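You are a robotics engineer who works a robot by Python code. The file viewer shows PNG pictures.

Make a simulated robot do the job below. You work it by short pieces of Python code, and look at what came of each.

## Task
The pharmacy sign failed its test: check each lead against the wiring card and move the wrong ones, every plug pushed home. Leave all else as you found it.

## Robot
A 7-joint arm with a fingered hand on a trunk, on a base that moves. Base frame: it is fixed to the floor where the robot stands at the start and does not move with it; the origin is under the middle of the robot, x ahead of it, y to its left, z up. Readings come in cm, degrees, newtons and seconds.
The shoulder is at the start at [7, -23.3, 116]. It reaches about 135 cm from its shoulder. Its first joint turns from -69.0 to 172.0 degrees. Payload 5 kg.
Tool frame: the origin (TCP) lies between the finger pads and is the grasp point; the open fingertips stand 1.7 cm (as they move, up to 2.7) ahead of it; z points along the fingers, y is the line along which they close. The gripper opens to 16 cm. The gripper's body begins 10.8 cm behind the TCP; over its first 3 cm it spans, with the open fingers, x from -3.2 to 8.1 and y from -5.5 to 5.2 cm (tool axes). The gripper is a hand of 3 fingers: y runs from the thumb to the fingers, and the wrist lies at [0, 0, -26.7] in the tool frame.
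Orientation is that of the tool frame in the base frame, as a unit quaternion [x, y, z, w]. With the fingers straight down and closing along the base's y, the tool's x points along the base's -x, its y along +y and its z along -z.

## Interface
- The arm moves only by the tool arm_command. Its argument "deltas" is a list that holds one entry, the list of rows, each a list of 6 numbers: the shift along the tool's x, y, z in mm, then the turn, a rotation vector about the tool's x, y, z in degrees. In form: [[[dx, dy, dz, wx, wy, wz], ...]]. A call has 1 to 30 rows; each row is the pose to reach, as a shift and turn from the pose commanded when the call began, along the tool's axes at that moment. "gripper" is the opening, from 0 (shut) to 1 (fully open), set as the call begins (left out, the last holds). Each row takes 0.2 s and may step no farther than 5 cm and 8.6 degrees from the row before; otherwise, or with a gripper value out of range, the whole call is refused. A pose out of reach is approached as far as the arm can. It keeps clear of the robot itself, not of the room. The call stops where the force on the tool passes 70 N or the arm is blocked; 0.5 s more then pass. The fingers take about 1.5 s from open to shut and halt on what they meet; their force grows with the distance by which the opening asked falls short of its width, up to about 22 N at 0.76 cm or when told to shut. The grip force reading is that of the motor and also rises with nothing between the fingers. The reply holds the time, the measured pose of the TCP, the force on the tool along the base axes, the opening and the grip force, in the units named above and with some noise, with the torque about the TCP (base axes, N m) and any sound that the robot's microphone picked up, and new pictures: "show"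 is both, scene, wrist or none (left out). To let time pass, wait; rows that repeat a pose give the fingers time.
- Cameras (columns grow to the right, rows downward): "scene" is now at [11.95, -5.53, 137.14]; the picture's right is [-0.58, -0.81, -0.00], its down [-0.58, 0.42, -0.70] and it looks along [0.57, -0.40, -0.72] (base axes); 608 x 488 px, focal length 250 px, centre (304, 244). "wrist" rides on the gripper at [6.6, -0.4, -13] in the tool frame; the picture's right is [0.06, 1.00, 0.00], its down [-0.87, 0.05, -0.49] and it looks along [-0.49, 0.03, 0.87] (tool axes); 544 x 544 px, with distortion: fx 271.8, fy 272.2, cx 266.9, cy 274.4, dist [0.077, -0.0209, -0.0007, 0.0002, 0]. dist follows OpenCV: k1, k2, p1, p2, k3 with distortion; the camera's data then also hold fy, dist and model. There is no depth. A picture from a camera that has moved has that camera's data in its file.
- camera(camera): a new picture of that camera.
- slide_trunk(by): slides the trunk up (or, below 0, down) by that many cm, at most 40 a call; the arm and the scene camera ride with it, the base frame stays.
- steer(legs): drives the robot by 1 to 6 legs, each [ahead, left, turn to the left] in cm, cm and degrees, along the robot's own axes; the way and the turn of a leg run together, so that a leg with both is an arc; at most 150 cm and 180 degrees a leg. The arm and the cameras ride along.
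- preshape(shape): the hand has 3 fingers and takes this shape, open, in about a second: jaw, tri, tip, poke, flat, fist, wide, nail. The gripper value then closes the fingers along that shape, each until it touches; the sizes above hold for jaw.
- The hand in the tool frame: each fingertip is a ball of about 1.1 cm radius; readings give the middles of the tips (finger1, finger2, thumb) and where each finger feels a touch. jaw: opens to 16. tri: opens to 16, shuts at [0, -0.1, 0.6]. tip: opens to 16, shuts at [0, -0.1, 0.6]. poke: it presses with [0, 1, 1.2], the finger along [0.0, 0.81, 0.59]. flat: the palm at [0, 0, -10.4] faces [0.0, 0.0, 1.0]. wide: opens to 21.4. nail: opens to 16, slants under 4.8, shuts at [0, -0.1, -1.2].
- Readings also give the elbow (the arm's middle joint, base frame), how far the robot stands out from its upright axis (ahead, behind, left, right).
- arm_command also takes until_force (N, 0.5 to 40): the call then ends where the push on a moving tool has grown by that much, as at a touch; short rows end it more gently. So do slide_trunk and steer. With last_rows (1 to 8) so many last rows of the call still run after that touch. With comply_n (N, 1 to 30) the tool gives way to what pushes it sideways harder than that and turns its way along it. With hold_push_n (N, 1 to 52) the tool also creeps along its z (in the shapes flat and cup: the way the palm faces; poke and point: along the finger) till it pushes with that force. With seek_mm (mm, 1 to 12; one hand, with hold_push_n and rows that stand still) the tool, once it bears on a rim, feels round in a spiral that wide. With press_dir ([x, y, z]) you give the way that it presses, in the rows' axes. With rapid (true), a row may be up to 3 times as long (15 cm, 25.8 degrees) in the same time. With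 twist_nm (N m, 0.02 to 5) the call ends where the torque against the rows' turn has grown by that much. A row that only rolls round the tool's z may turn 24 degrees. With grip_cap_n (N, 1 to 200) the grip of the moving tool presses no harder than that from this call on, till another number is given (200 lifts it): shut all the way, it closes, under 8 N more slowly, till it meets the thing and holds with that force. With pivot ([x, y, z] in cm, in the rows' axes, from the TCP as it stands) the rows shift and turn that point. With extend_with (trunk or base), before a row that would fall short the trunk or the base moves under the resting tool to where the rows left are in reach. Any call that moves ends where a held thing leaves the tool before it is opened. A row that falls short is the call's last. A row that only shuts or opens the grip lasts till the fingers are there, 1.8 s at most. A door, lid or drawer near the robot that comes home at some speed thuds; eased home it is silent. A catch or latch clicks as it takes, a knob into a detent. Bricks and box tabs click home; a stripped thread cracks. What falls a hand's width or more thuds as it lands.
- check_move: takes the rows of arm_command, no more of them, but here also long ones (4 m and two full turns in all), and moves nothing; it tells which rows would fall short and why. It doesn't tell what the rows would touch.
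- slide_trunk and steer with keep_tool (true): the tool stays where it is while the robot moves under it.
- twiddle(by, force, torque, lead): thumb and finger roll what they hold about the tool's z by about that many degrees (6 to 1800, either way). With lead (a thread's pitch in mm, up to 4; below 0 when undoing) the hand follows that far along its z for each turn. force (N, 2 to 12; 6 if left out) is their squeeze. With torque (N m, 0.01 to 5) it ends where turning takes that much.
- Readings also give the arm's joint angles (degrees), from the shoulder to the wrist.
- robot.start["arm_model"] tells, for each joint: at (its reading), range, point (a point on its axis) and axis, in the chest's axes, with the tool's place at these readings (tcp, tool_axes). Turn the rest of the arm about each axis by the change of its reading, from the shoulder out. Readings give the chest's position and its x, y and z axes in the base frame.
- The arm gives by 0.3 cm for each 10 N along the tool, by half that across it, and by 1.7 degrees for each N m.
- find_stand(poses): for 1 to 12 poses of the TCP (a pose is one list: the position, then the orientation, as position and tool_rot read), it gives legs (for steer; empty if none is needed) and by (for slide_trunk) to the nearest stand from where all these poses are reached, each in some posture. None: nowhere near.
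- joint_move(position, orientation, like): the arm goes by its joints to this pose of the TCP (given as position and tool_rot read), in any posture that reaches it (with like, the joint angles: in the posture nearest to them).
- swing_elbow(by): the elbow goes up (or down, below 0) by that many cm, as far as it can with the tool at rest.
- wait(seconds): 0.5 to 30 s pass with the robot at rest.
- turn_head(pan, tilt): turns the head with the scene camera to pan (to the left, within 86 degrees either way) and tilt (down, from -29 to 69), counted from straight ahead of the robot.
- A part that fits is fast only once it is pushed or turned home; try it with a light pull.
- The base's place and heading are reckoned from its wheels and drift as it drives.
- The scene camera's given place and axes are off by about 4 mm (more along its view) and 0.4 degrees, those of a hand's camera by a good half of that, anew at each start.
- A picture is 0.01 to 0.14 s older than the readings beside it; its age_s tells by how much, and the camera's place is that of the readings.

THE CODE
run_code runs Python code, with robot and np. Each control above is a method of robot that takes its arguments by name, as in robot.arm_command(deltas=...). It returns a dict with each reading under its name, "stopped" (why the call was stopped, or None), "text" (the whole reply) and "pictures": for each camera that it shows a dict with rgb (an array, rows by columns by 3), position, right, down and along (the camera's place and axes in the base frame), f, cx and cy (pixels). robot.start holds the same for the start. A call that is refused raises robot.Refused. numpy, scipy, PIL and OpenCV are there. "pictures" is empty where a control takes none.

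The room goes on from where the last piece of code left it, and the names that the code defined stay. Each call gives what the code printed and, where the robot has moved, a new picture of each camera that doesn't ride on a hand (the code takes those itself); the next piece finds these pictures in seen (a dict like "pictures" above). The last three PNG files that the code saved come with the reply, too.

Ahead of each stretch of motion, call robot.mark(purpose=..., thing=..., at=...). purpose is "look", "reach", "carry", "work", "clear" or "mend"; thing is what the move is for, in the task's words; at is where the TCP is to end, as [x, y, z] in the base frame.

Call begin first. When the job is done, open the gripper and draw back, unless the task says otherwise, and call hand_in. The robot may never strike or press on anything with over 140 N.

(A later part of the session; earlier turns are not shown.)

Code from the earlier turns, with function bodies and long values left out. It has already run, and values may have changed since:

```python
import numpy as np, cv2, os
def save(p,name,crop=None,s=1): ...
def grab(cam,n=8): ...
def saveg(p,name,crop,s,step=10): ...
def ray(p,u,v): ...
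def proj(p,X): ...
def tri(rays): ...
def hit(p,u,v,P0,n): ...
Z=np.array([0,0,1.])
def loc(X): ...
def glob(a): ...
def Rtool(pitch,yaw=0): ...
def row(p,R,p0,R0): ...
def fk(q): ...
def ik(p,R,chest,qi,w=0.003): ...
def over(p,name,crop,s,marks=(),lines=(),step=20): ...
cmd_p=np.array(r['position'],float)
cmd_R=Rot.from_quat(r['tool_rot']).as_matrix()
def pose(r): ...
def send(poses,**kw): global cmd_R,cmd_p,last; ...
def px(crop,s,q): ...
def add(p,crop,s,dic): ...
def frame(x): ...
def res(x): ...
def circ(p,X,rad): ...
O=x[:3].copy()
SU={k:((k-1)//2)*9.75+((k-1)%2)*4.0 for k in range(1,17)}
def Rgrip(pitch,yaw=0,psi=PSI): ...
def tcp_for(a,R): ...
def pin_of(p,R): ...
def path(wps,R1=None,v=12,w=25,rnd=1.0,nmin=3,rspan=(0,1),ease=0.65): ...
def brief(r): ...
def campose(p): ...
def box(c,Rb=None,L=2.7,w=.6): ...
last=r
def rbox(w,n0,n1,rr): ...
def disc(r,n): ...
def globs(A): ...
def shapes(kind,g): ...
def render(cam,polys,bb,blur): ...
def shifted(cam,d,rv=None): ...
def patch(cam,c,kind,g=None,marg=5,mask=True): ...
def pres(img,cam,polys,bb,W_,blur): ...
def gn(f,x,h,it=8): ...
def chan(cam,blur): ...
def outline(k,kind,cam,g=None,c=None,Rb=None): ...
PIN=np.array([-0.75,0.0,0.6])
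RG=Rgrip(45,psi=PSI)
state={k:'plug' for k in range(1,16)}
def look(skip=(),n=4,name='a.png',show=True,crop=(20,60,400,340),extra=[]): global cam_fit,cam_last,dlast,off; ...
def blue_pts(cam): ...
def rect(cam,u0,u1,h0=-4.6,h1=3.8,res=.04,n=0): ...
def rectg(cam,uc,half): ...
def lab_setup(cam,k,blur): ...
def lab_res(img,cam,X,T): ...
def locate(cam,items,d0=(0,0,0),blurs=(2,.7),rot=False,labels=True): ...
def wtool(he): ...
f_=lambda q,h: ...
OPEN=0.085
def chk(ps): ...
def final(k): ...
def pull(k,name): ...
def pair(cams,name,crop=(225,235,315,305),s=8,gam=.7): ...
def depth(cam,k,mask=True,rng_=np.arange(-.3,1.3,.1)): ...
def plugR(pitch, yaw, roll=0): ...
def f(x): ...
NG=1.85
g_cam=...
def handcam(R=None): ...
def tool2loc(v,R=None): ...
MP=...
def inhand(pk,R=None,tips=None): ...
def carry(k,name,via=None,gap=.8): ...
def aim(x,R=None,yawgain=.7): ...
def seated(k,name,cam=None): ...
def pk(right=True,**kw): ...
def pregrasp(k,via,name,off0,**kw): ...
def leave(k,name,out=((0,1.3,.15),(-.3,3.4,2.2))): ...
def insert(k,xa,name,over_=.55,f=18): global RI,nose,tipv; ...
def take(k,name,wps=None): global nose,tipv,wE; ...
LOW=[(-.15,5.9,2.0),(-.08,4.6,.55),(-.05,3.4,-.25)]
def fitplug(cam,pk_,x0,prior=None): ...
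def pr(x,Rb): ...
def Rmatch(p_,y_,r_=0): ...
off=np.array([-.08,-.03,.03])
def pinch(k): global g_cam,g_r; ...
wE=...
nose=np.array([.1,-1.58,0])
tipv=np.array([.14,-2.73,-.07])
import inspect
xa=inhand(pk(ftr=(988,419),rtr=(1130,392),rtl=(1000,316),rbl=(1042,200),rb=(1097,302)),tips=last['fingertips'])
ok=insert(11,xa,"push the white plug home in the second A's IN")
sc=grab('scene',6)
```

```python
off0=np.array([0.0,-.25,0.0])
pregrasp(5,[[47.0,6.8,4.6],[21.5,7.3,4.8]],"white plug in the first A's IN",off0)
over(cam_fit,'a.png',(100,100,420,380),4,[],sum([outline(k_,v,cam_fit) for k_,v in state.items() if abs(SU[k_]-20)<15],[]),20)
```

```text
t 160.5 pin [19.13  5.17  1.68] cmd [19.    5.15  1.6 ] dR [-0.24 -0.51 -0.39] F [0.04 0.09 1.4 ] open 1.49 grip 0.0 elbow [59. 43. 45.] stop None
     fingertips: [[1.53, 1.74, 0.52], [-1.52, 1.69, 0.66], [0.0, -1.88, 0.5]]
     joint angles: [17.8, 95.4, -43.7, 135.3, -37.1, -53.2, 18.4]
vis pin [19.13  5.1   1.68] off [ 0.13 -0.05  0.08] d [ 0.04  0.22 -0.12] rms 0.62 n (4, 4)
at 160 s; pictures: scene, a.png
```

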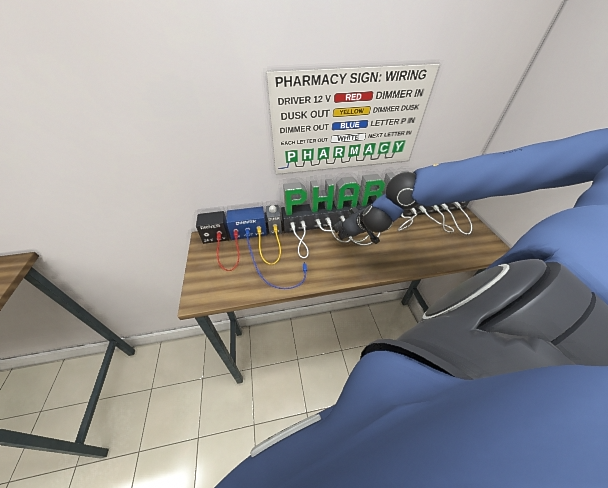

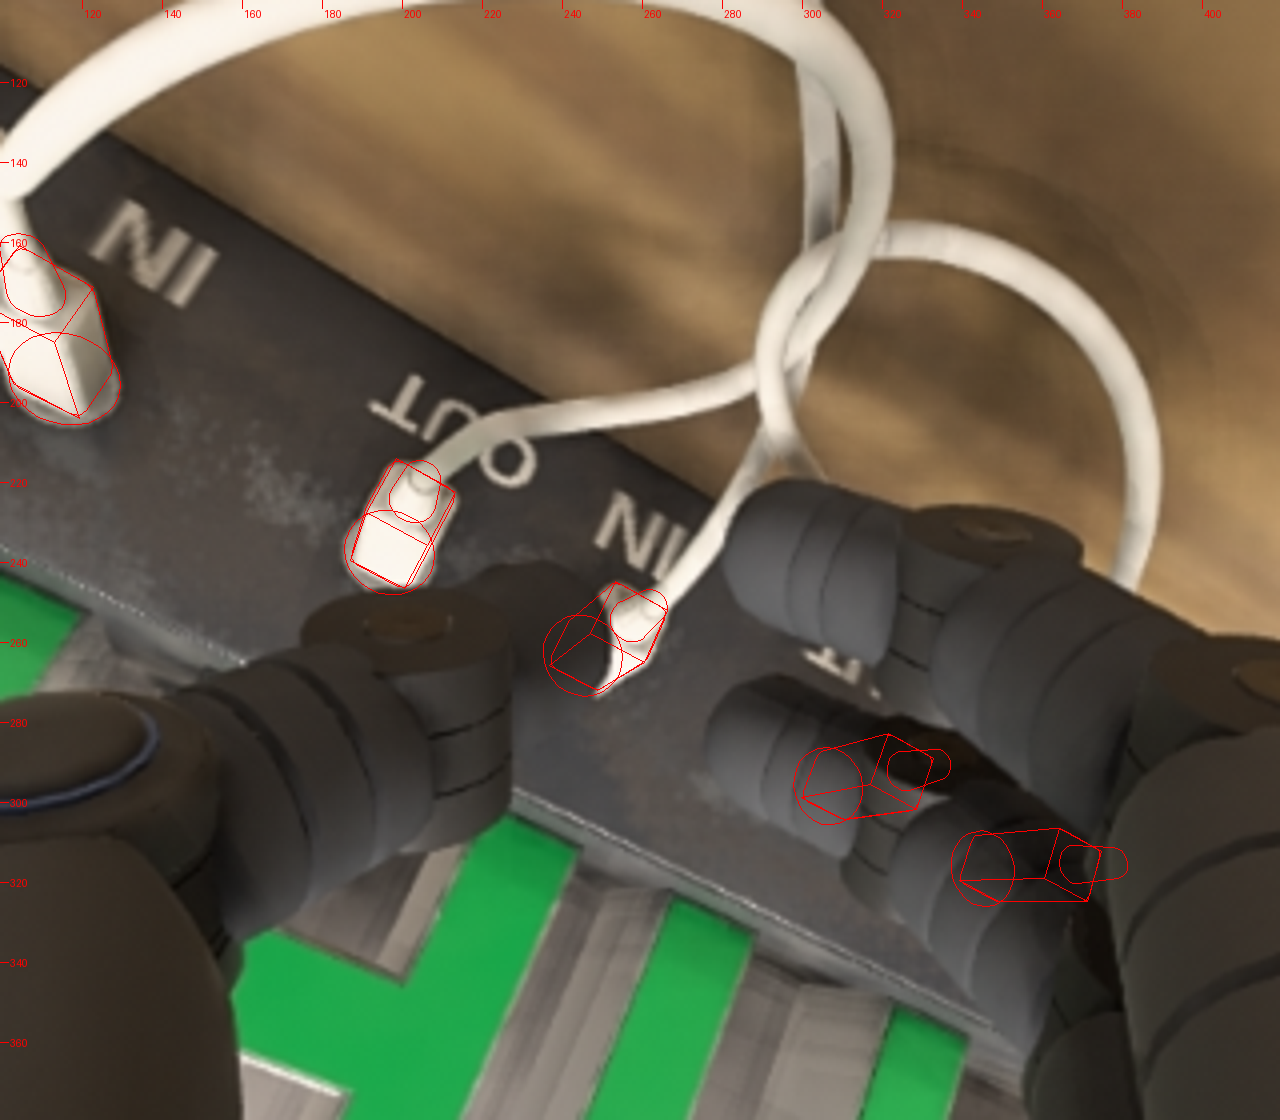

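```python
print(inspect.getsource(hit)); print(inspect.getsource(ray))
def trace(pts,hs):
    out=[]
    for (x,y),h_ in zip(pts,hs):
        px=np.array([280+x/9-.5,195+y/9-.5]); 
        d=ray(sc,px); 
        o=np.array(sc['position']); d=np.ravel(d)[-3:]
        t=((O[2]+h_)-o[2])/d[2]; out.append(loc(o+t*d))
    out=np.array(out); return out,np.linalg.norm(np.diff(out,axis=0),axis=1).sum()
C=[(578,248),(600,310),(635,365),(690,420),(770,447),(840,425),(890,360),(905,290),(900,245),(885,205)]
D=[(665,225),(678,265),(640,320),(640,360),(680,400),(740,408),(800,385),(830,320),(820,250),(800,215)]
B=[(355,275),(400,317),(500,320),(600,320),(645,370),(620,405),(560,405),(490,350),(445,265)]
for P_ in (C,D,B):
    for sag in (1,3.5):
        s_=np.linspace(0,1,len(P_)); o,L=trace(P_,-sag*np.sin(np.pi*s_)**.7); print(round(L,1),o[[0,2,4,-1]].tolist())
over(cam_fit,'a.png',(240,90,400,270),7,[],[],20)
```

```text
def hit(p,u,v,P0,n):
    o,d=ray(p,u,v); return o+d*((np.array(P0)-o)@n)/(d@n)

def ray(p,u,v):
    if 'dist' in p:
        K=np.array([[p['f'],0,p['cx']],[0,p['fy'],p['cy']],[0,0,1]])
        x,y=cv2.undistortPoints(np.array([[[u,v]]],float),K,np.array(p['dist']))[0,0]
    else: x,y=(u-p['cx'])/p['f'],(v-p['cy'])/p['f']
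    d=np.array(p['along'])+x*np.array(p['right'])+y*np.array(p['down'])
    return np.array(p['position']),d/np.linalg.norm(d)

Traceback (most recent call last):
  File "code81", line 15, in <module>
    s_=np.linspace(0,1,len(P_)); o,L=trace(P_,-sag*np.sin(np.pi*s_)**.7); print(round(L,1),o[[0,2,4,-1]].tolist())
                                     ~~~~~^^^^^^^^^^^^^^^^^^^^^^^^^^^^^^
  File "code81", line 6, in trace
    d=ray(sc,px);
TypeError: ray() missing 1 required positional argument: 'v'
at 160 s; pictures: none, as the robot has not moved
```

```python
def trace(pts,hs):
    out=np.array([loc(hit(sc,280+x/9-.5,195+y/9-.5,glob([0,0,h_]),Z)) for (x,y),h_ in zip(pts,hs)])
    return out,np.linalg.norm(np.diff(out,axis=0),axis=1).sum()
Cc=[(578,248),(600,310),(635,365),(690,420),(770,447),(840,425),(890,360),(905,290),(900,245),(885,205)]
Dc=[(665,225),(678,265),(640,320),(640,360),(680,400),(740,408),(800,385),(830,320),(820,250),(800,215)]
Bc=[(355,275),(400,317),(500,320),(600,320),(645,370),(620,405),(560,405),(490,350),(445,265)]
for P_ in (Cc,Dc,Bc):
    for sag in (1,3.5):
        s_=np.linspace(0,1,len(P_)); o,L=trace(P_,-sag*np.abs(np.sin(np.pi*s_))**.7); print(round(L,1),o[[0,2,4,-1]].round(1).tolist())
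over(cam_fit,'a.png',(240,90,400,270),7,[],[],20)
# names I overwrote a moment ago: were they used by helpers?
import re
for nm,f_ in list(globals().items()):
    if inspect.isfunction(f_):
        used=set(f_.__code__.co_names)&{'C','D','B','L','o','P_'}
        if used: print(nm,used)
```

```text
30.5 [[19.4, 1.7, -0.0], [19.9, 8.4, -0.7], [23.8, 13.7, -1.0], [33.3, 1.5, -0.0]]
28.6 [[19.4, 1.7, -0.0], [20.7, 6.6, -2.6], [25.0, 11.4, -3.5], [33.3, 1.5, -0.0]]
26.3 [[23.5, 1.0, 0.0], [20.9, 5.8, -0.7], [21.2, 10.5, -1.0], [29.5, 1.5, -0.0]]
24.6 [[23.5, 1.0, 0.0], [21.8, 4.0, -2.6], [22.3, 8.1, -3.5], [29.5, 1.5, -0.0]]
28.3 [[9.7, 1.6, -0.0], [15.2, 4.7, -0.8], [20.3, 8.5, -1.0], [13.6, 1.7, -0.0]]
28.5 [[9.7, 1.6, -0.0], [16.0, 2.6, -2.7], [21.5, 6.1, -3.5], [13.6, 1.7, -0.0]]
at 160 s; pictures: a.png
```

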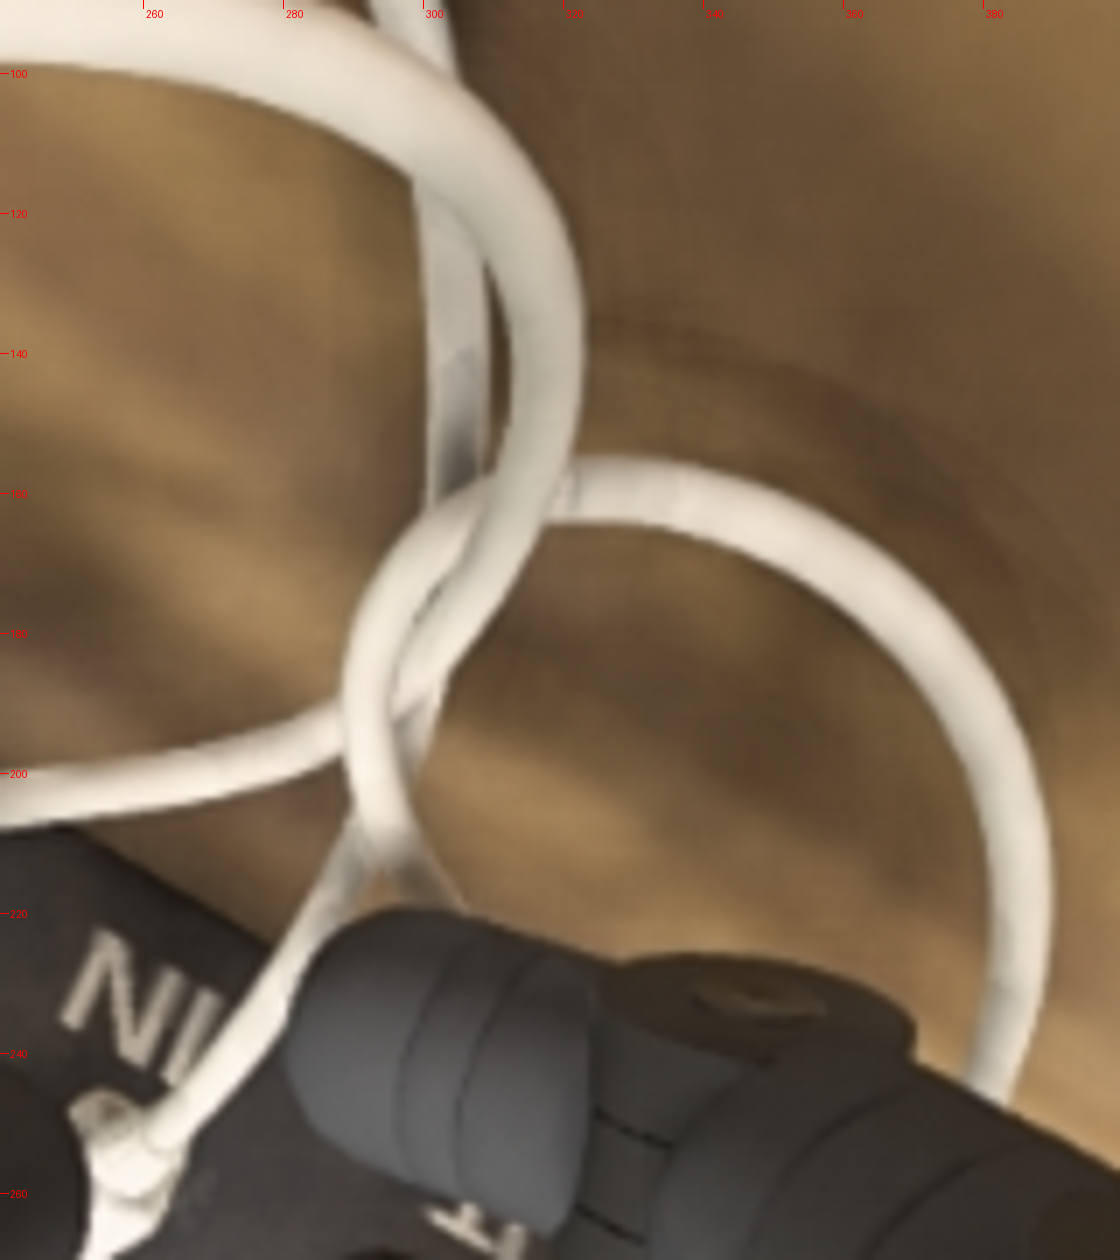

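```python
ok=take(5,"white plug in the first A's IN"); print(ok)
if ok: pair([g_cam,wE],'a.png')
```

```text
t 162.7 pin [19.38  2.22 -0.14] cmd [19.33  1.95 -0.12] dR [-0.28 -0.17  0.03] F [-0.97  2.88  1.  ] open 1.52 grip 0.1 elbow [59. 42. 43.] stop None
     fingertips: [[1.56, 1.89, 0.57], [-1.52, 1.69, 0.66], [0.01, -2.02, 0.38]]
     touch: [-, -, [0.77, -3.22, -0.14]]
     joint angles: [18.0, 93.0, -43.4, 130.9, -36.1, -51.3, 14.6]
vis pin [19.46  2.04 -0.05] off [0.14 0.09 0.08] d [ 0.18  0.22 -0.08] rms 0.64 n (1, 4)
t 164.2 pin [19.44  1.91 -0.01] cmd [19.33  1.95 -0.12] dR [-0.36 -0.24 -0.12] F [ 0.16 -0.85  0.1 ] open 0.34 grip 18.7 elbow [59. 42. 43.] stop None
     mean force: [-1.47, 1.61, 0.43]
     fingertips: [[1.51, 0.32, 0.46], [-1.5, 1.17, 0.68], [0.01, -1.38, 0.41]]
     touch: [-, [-1.18, 0.43, 0.58], [-0.4, -0.59, 0.42]]
     joint angles: [18.0, 92.9, -43.4, 130.8, -36.1, -51.5, 14.5]
t 165.7 pin [19.41  4.49 -0.06] cmd [19.33  4.35 -0.12] dR [-0.32 -0.36 -0.2 ] F [-0.64 -1.14  1.2 ] open 0.34 grip 22.1 elbow [60. 42. 44.] stop None
     fingertips: [[1.57, -0.18, 0.28], [-1.5, 1.17, 0.68], [0.05, -1.29, 0.23]]
     touch: [-, [-1.2, 0.54, 0.63], [-0.33, -0.56, 0.3]]
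     joint angles: [16.9, 94.6, -44.7, 133.5, -33.7, -53.1, 14.9]
     heard: pop
True
at 166 s; pictures: scene, a.png
```

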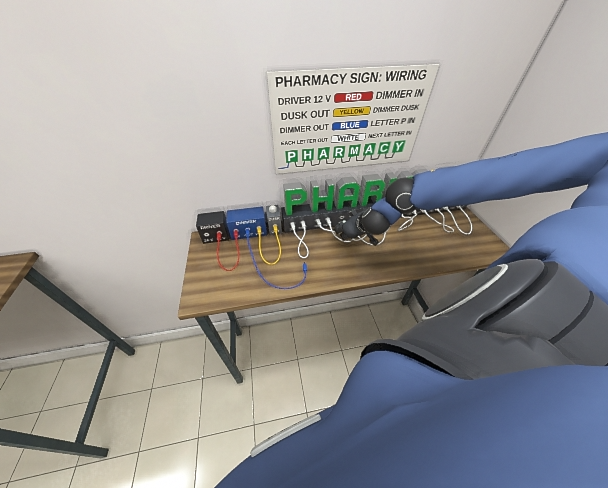

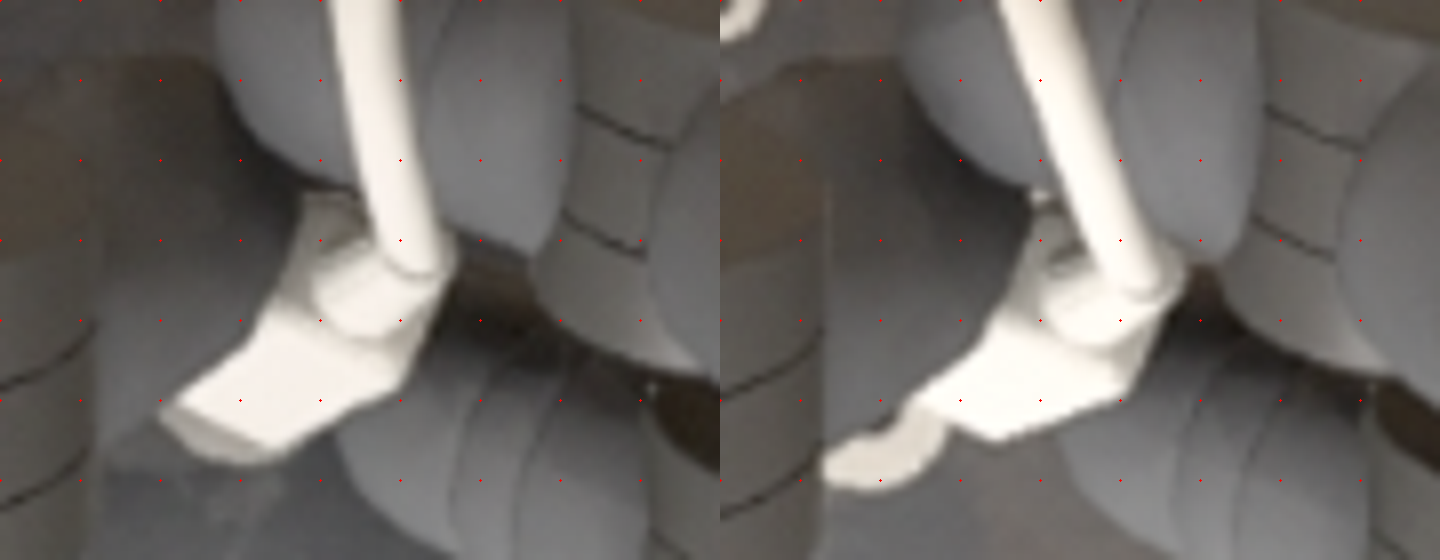

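```python
off_c=np.array([0.05,.1,.03])
robot.mark(purpose='carry',thing="white plug from R OUT's lead to M IN",at=list(map(float,tcp_for(np.array([SU[9],0,0])-nose,RG))))
r=send(chk(path([[20.3,6.3,3.4],[31.5,6.6,3.4]],RG,v=11,rnd=.9)))
w1=grab('wrist',2); save(w1,'a.png') if False else saveg(w1,'a.png',(0,0,544,544),2,40)
sc=grab('scene',4); saveg(sc,'b.png',(290,185,440,275),8,10)
```

```text
t 167.6 pin [31.54  6.74  3.46] cmd [31.5  6.6  3.4] dR [-0.34 -0.2  -0.12] F [-1.49 -1.07 -0.6 ] open 0.27 grip 9.7 elbow [59. 49. 61.] stop None
     fingertips: [[1.57, 0.13, 0.42], [-1.5, 1.17, 0.68], [-0.01, -1.29, 0.48]]
     touch: [-, [-1.24, 0.43, 0.61], [-0.32, -0.44, 0.42]]
     joint angles: [17.6, 113.3, -60.5, 133.1, -7.5, -39.5, 4.5]
at 168 s; pictures: scene, a.png, b.png
```

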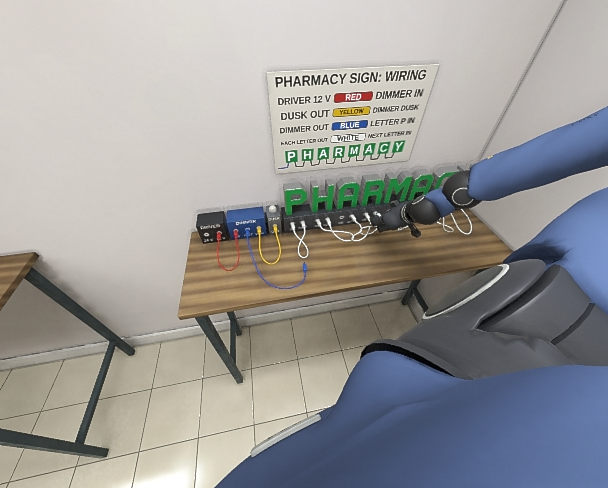

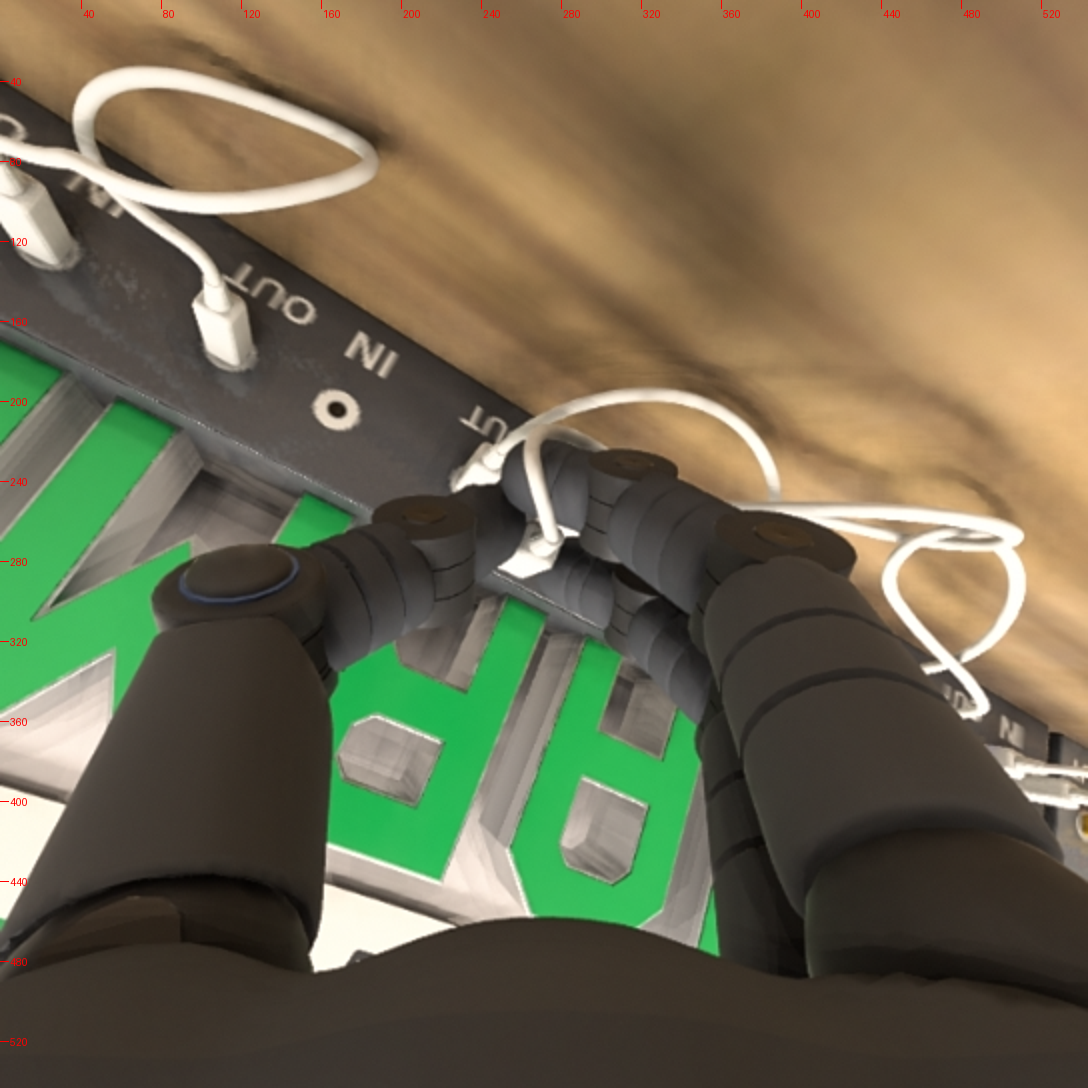

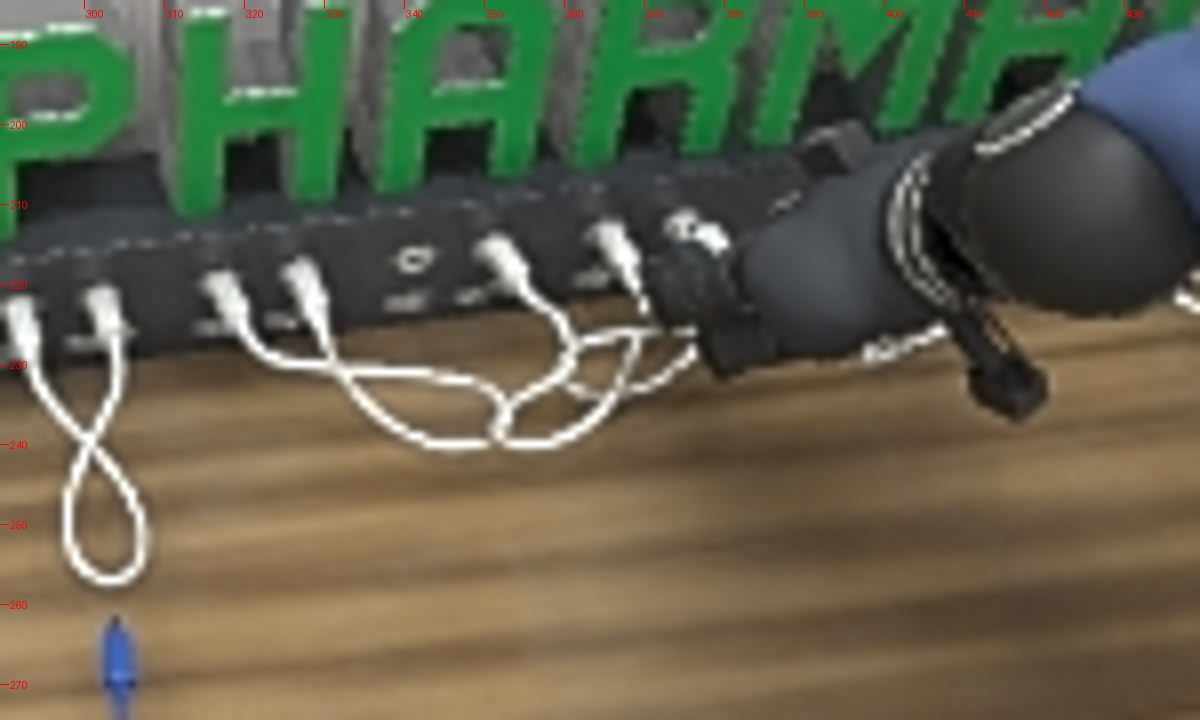

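```python
t=np.array([SU[9],.9,0])-tipv-off_c
r=send(chk(path([[36.3,6.3,3.0],t+[-.3,1.4,.3],t],RG,v=4,rnd=.9)),until_force=6)
look(skip=(9,8,7),show=False,n=3)
pair([wE,w1,cam_last],'a.png')
saveg(cam_last,'c.png',(0,0,544,544),2,40)
sc=grab('scene',4); saveg(sc,'b.png',(290,185,440,275),8,10)
```

```text
t 171.8 pin [38.83  3.84  0.03] cmd [38.83  3.57  0.07] dR [-0.3  -0.22 -0.23] F [-1.43 -0.22 -0.5 ] open 0.01 grip 22.0 elbow [59. 49. 60.] stop None
     fingertips: [[1.4, -0.14, 0.34], [-1.48, 1.32, 0.78], [-0.01, -1.2, 0.44]]
     touch: [-, [-1.23, 0.54, 0.68], [-0.2, -0.41, 0.39]]
     joint angles: [17.4, 112.7, -66.6, 124.5, 0.6, -31.6, -1.1]
vis pin [38.82  3.8   0.08] off [-0.01  0.23  0.01] d [0.05 0.28 0.08] rms 0.76 n (2, 4)
at 172 s; pictures: scene, a.png, c.png, b.png
```

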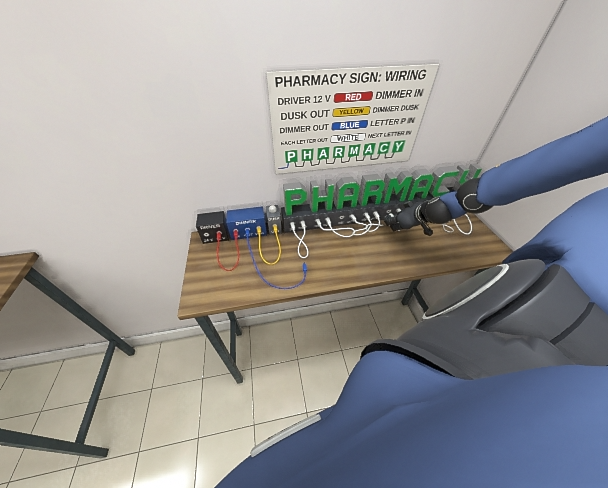

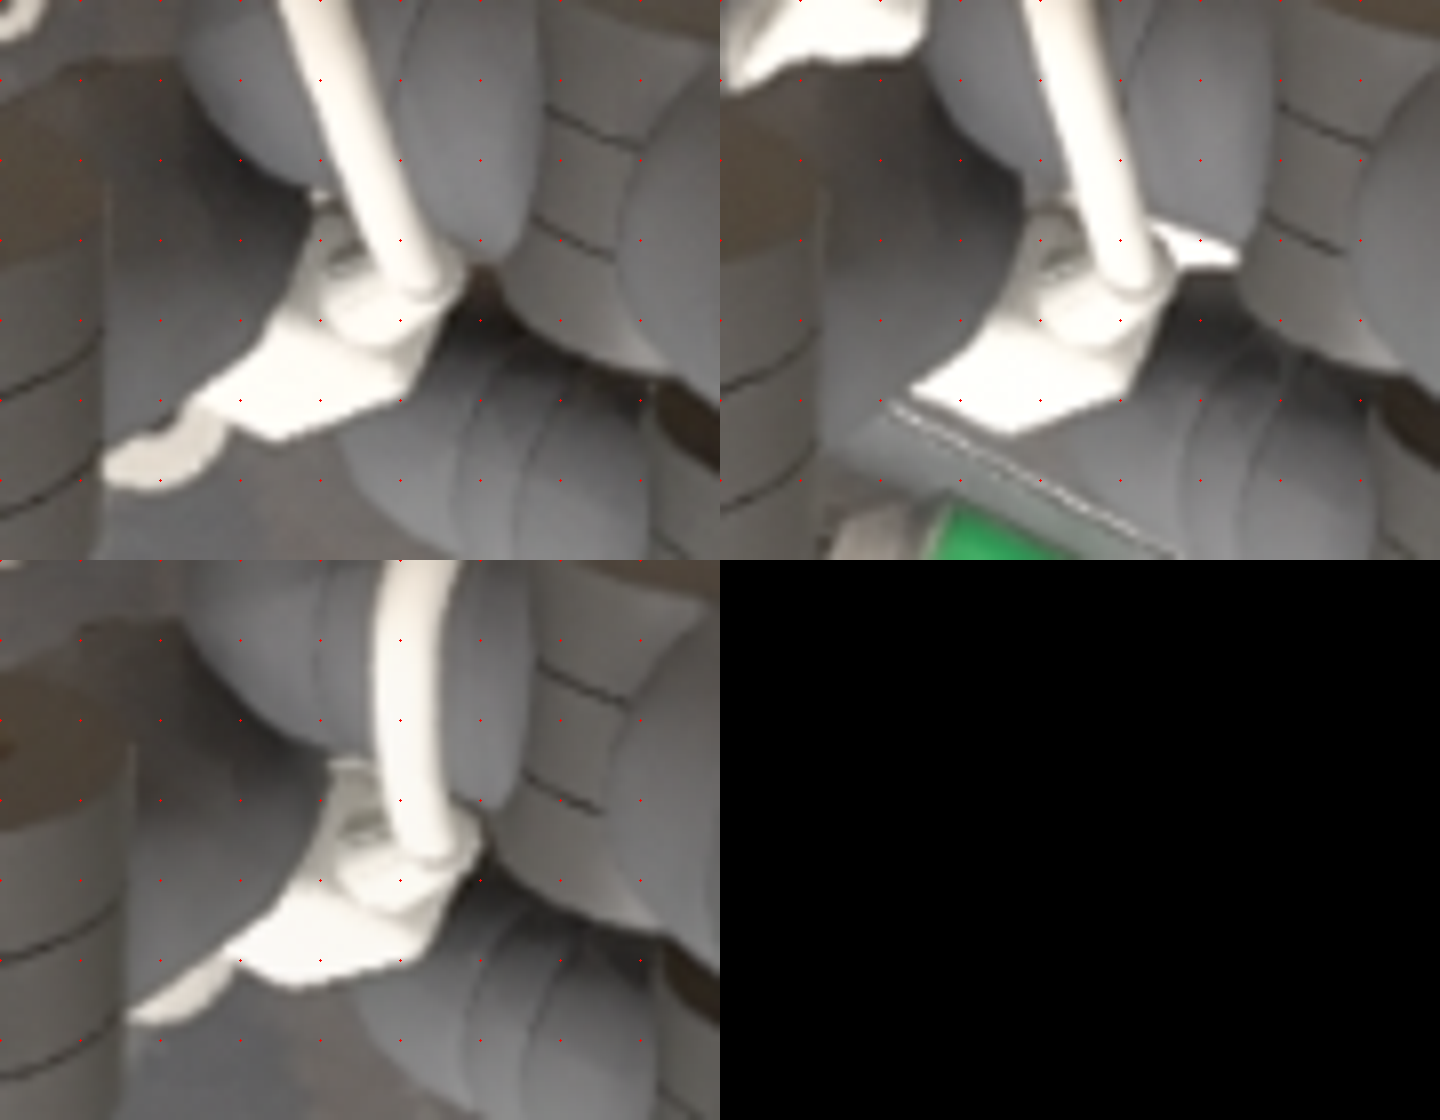

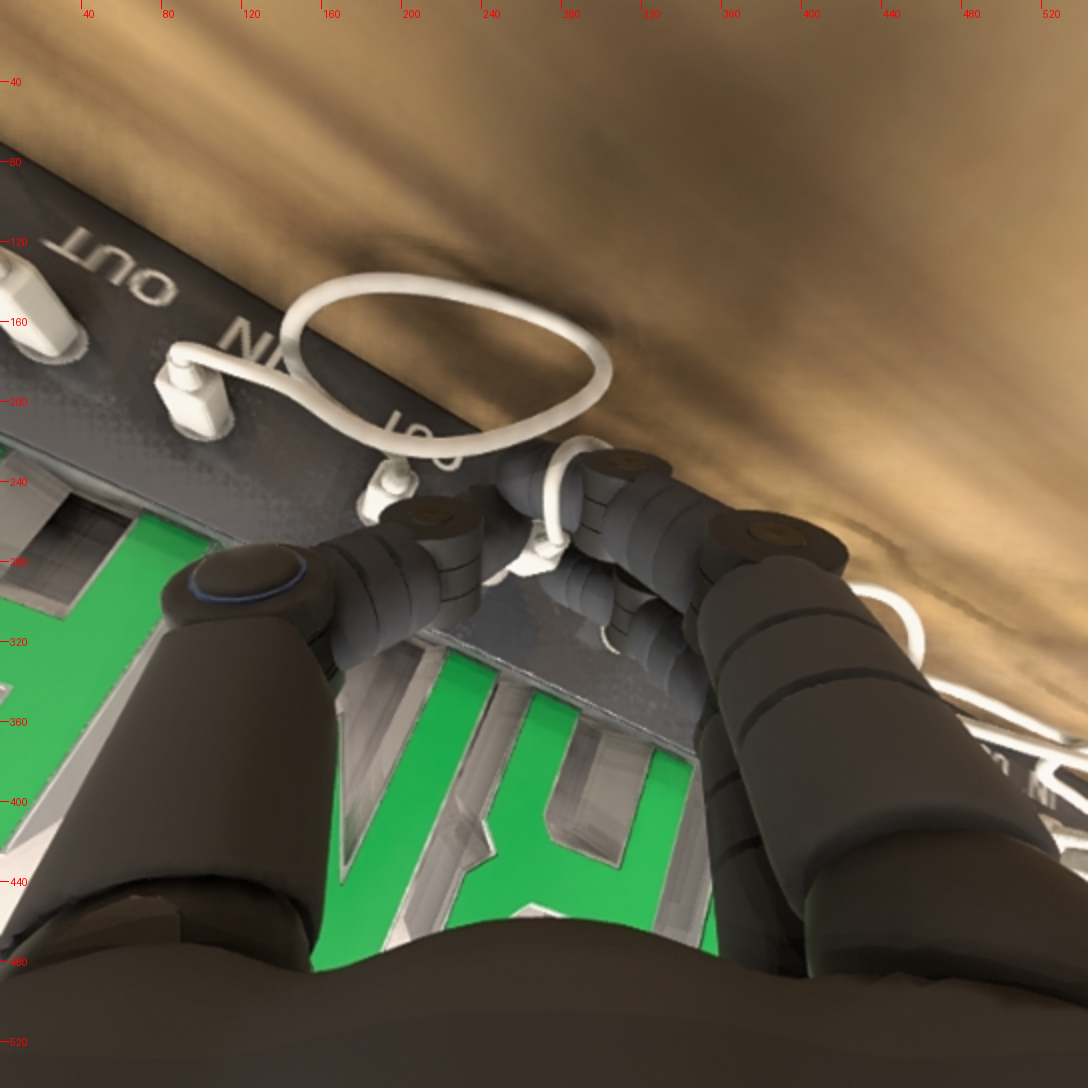

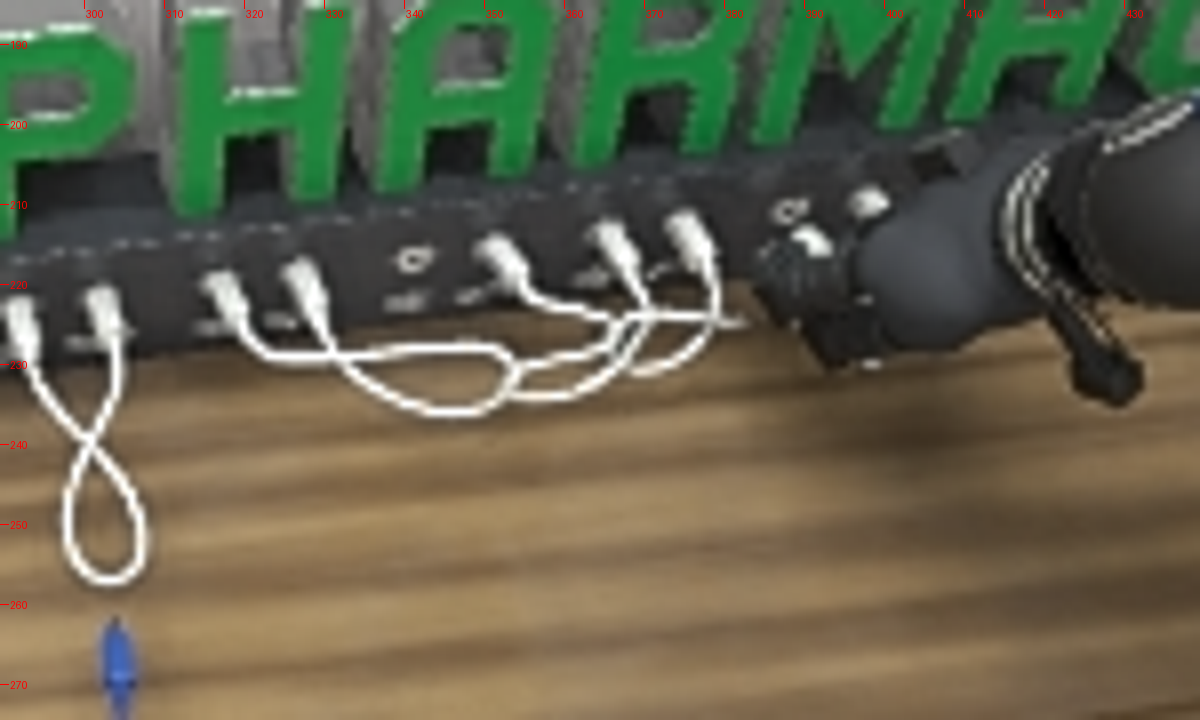

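```python
pair([w1,cam_last],'a.png')
print(MP)
xa=inhand(pk(False,ftr=(297,428),rtr=(419,398),rtl=(291,326),rbl=(332,204),rb=(385,305)),tips=last['fingertips'])
print([tool2loc(t_,None) for t_ in [[1.53, 1.74, 0.52], [-1.52, 1.69, 0.66], [0.0, -1.88, 0.5]]])
```

```text
{'ftr': (-0.5, 0.08, 0.53), 'ftl': (0.5, 0.08, 0.53), 'rtr': (-0.52, 2.72, 0.52), 'rtl': (0.5, 2.72, 0.5), 'rbl': (0.5, 2.72, -0.5), 'rbr': (-0.52, 2.72, -0.52), 'rb': (0, 2.78, 0), 're': (0, 3.8, 0)}
nose [-0.09 -1.6  -0.06] pitch,yaw,roll [4.01 1.06 3.21] pin tip [-0.12 -2.74 -0.14] rms 0.5531276061729052
tips in plug frame [array([ 1.1 ,  3.02, -1.33]), array([-1.45,  1.42, -0.07]), array([ 1.47,  1.8 , -0.1 ])]
[array([-0.47,  2.06, -1.94]), array([-1.85,  0.04, -0.12]), array([ 2.01, -0.09,  0.23])]
at 172 s; pictures: a.png
```

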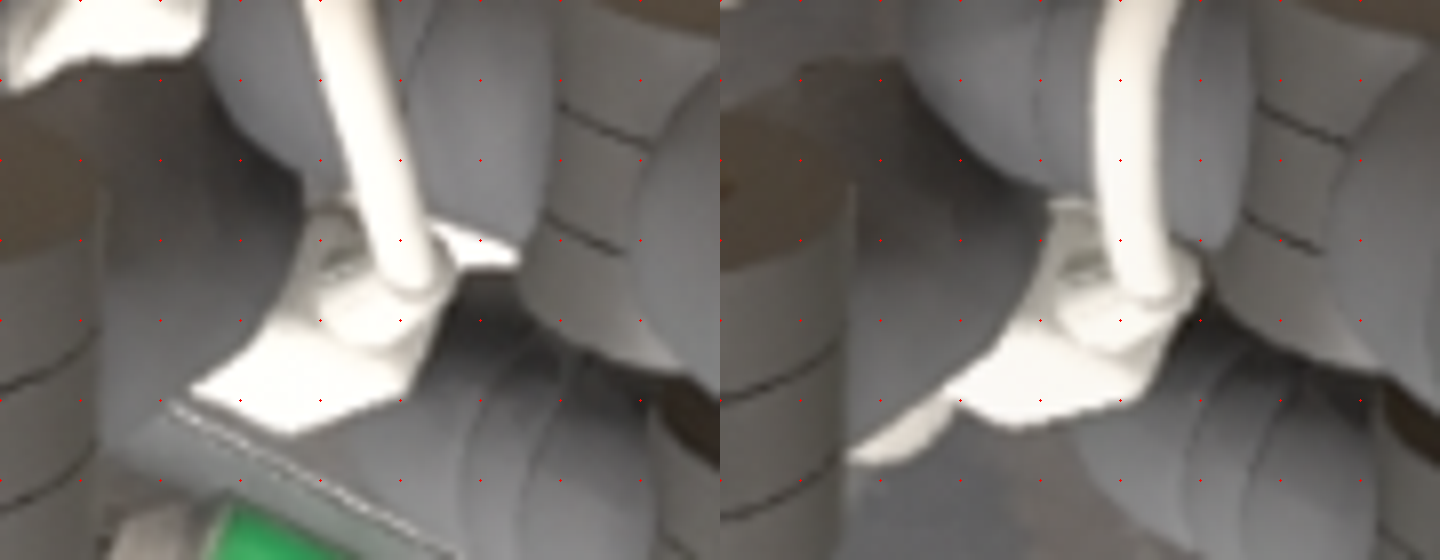

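```python
ok=insert(9,xa,"push the white plug home in M IN")
print(ok)
seated(9,'b.png')
```

```text
t 174.2 pin [39.33  1.72 -0.11] cmd [39.14  1.31 -0.06] dR [-0.22 -0.11 -0.04] F [-1.48  8.41  2.5 ] open 0.1 grip 22.0 elbow [59. 48. 58.] stop None
     fingertips: [[1.4, -0.14, 0.34], [-1.48, 1.32, 0.78], [-0.04, -1.1, 0.36]]
     touch: [-, [-1.19, 0.57, 0.75], [-0.16, -0.37, 0.31]]
     joint angles: [17.9, 110.7, -68.1, 122.7, 5.9, -33.6, -4.4]
     heard: snap
vis pin [39.19  1.75  0.02] off [0.04 0.44 0.08] d [ 0.1   0.2  -0.16] rms 0.80 n (1, 3)
nose [0.11 0.15 0.08]
True
at 174 s; pictures: scene, b.png
```

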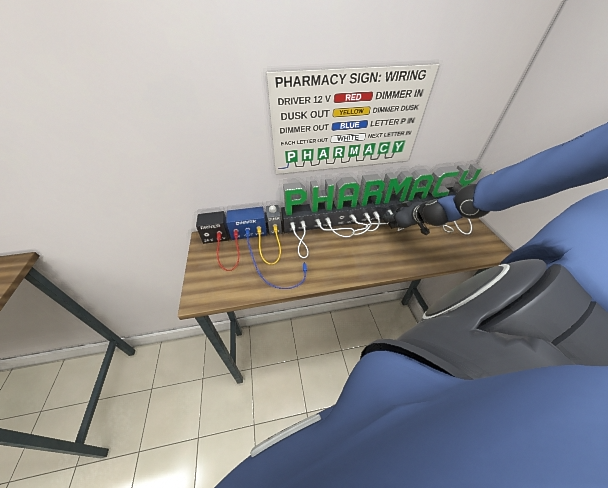

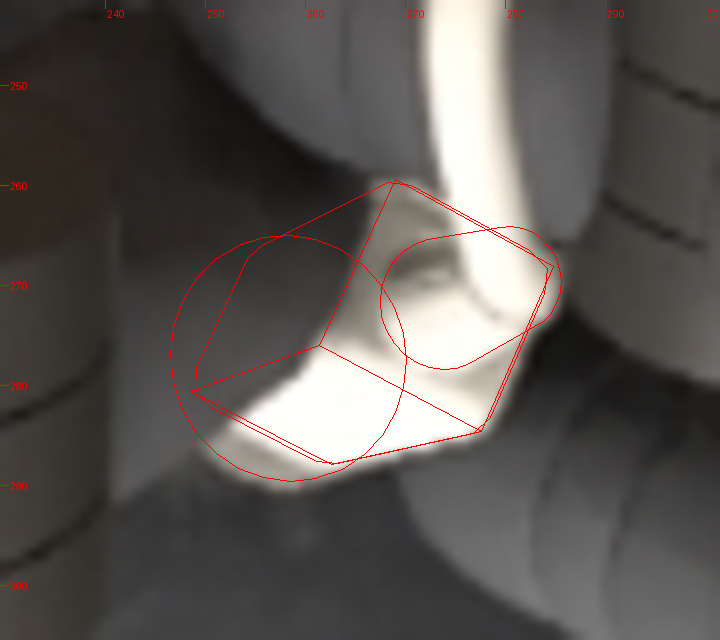

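```python
state[9]='plug'
robot.mark(purpose='clear',thing='white plug in M IN',at=list(map(float,tcp_for([SU[9]-2.2,4.9,3.2],RG))))
c=pin_of(cmd_p,cmd_R); c[0]=SU[9]-off[0]-.05
send(path([c+[-.25,.55,0]],cmd_R,nmin=2,v=10),gripper=OPEN)
send(path([c+[-.6,1.3,.3],c+[-1.1,2.3,2.0],c+[-2.4,3.4,3.3]],RG,v=5,rnd=.3),gripper=.16)
look(skip=(7,8),show=False,n=3)
over(cam_fit,'a.png',(100,120,500,440),3,[],sum([outline(k_,v,cam_fit) for k_,v in state.items() if abs(SU[k_]-39)<11],[]),20)
seated(9,'c.png')
sc=grab('scene',4); saveg(sc,'b.png',(290,185,440,275),8,10)
```

```text
t 175.0 pin [38.69  1.87  0.01] cmd [38.66  1.86 -0.06] dR [-0.28 -0.14 -0.19] F [ 0.65 -0.74  1.9 ] open 1.45 grip 0.0 elbow [59. 48. 58.] stop None
     fingertips: [[1.41, 1.64, 0.59], [-1.5, 1.73, 0.63], [-0.08, -1.99, 0.49]]
     joint angles: [17.9, 110.7, -67.8, 123.4, 5.5, -34.6, -4.2]
t 176.7 pin [36.67  4.83  3.27] cmd [36.51  4.71  3.24] dR [-0.22 -0.36 -0.16] F [ 0.82 -0.38  0.2 ] open 2.55 grip 0.1 elbow [59. 50. 62.] stop None
     fingertips: [[1.44, 2.41, 0.52], [-1.54, 2.3, 0.63], [-0.07, -2.52, 0.49]]
     joint angles: [18.1, 115.2, -64.3, 128.3, -2.7, -33.0, 1.8]
vis pin [36.63  4.91  3.32] off [0.12 0.2  0.07] d [ 0.04  0.31 -0.01] rms 0.64 n (3, 4)
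at 177 s; pictures: scene, a.png, c.png, b.png
```

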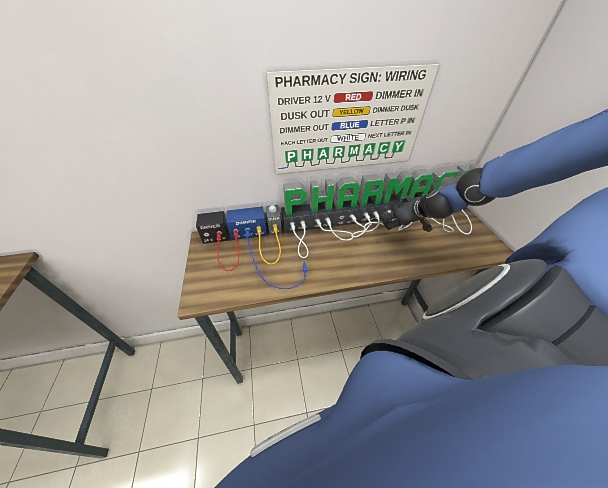

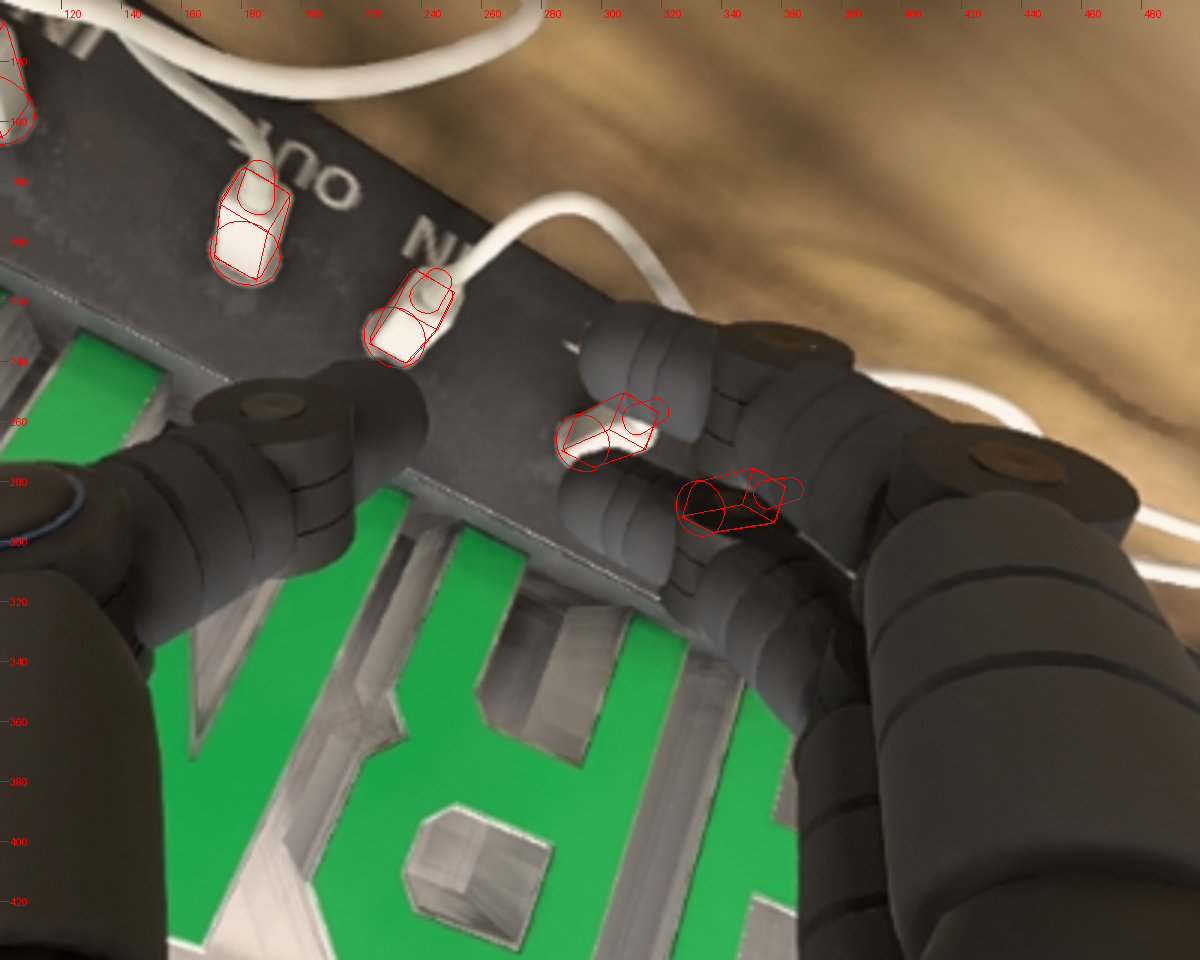

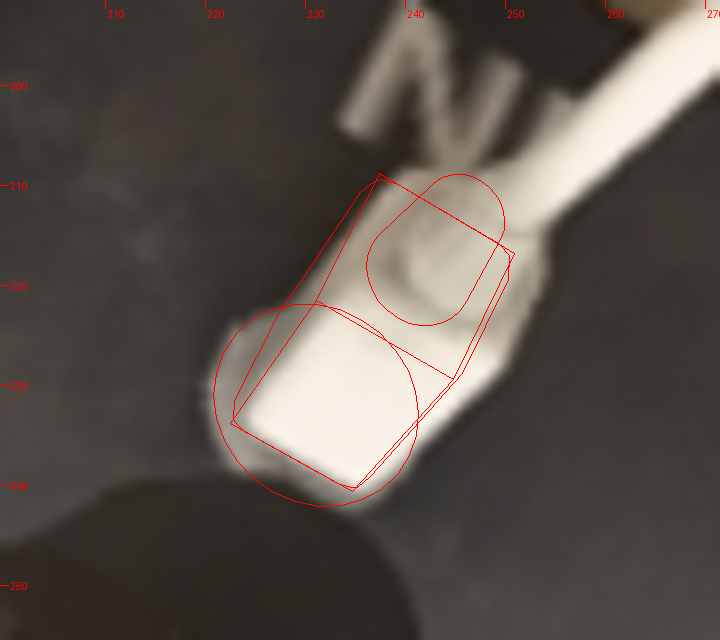

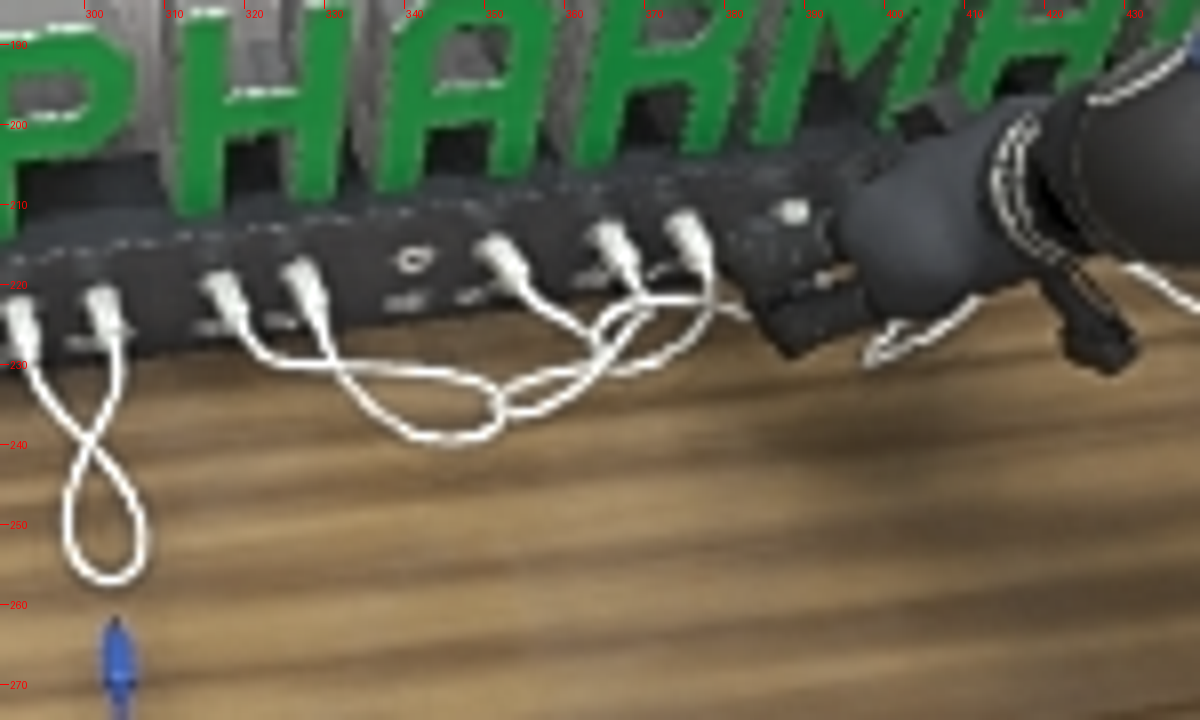

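```python
off0=np.array([0.1,-.15,0.05])
pregrasp(3,[[34.5,6.4,4.7],[11.8,7.3,4.8]],"white plug waiting in H IN",off0)
over(cam_fit,'a.png',(60,60,440,380),3,[],sum([outline(k_,v,cam_fit) for k_,v in state.items() if abs(SU[k_]-10)<15],[]),20)
seated(3,'b.png')
```

```text
t 180.5 pin [9.45 5.2  1.33] cmd [9.15 5.05 1.55] dR [-0.15 -0.34 -0.02] F [ 0.4  -0.08  0.  ] open 1.38 grip 0.0 elbow [53. 34. 30.] stop None
     fingertips: [[1.5, 1.71, 0.54], [-1.54, 1.65, 0.58], [0.01, -1.86, 0.58]]
     joint angles: [37.6, 75.8, -49.2, 135.7, -77.4, -60.1, 43.7]
vis pin [9.47 5.03 1.33] off [ 0.32 -0.02 -0.22] d [ 0.19  0.12 -0.21] rms 0.67 n (3, 4)
at 181 s; pictures: scene, a.png, b.png
```

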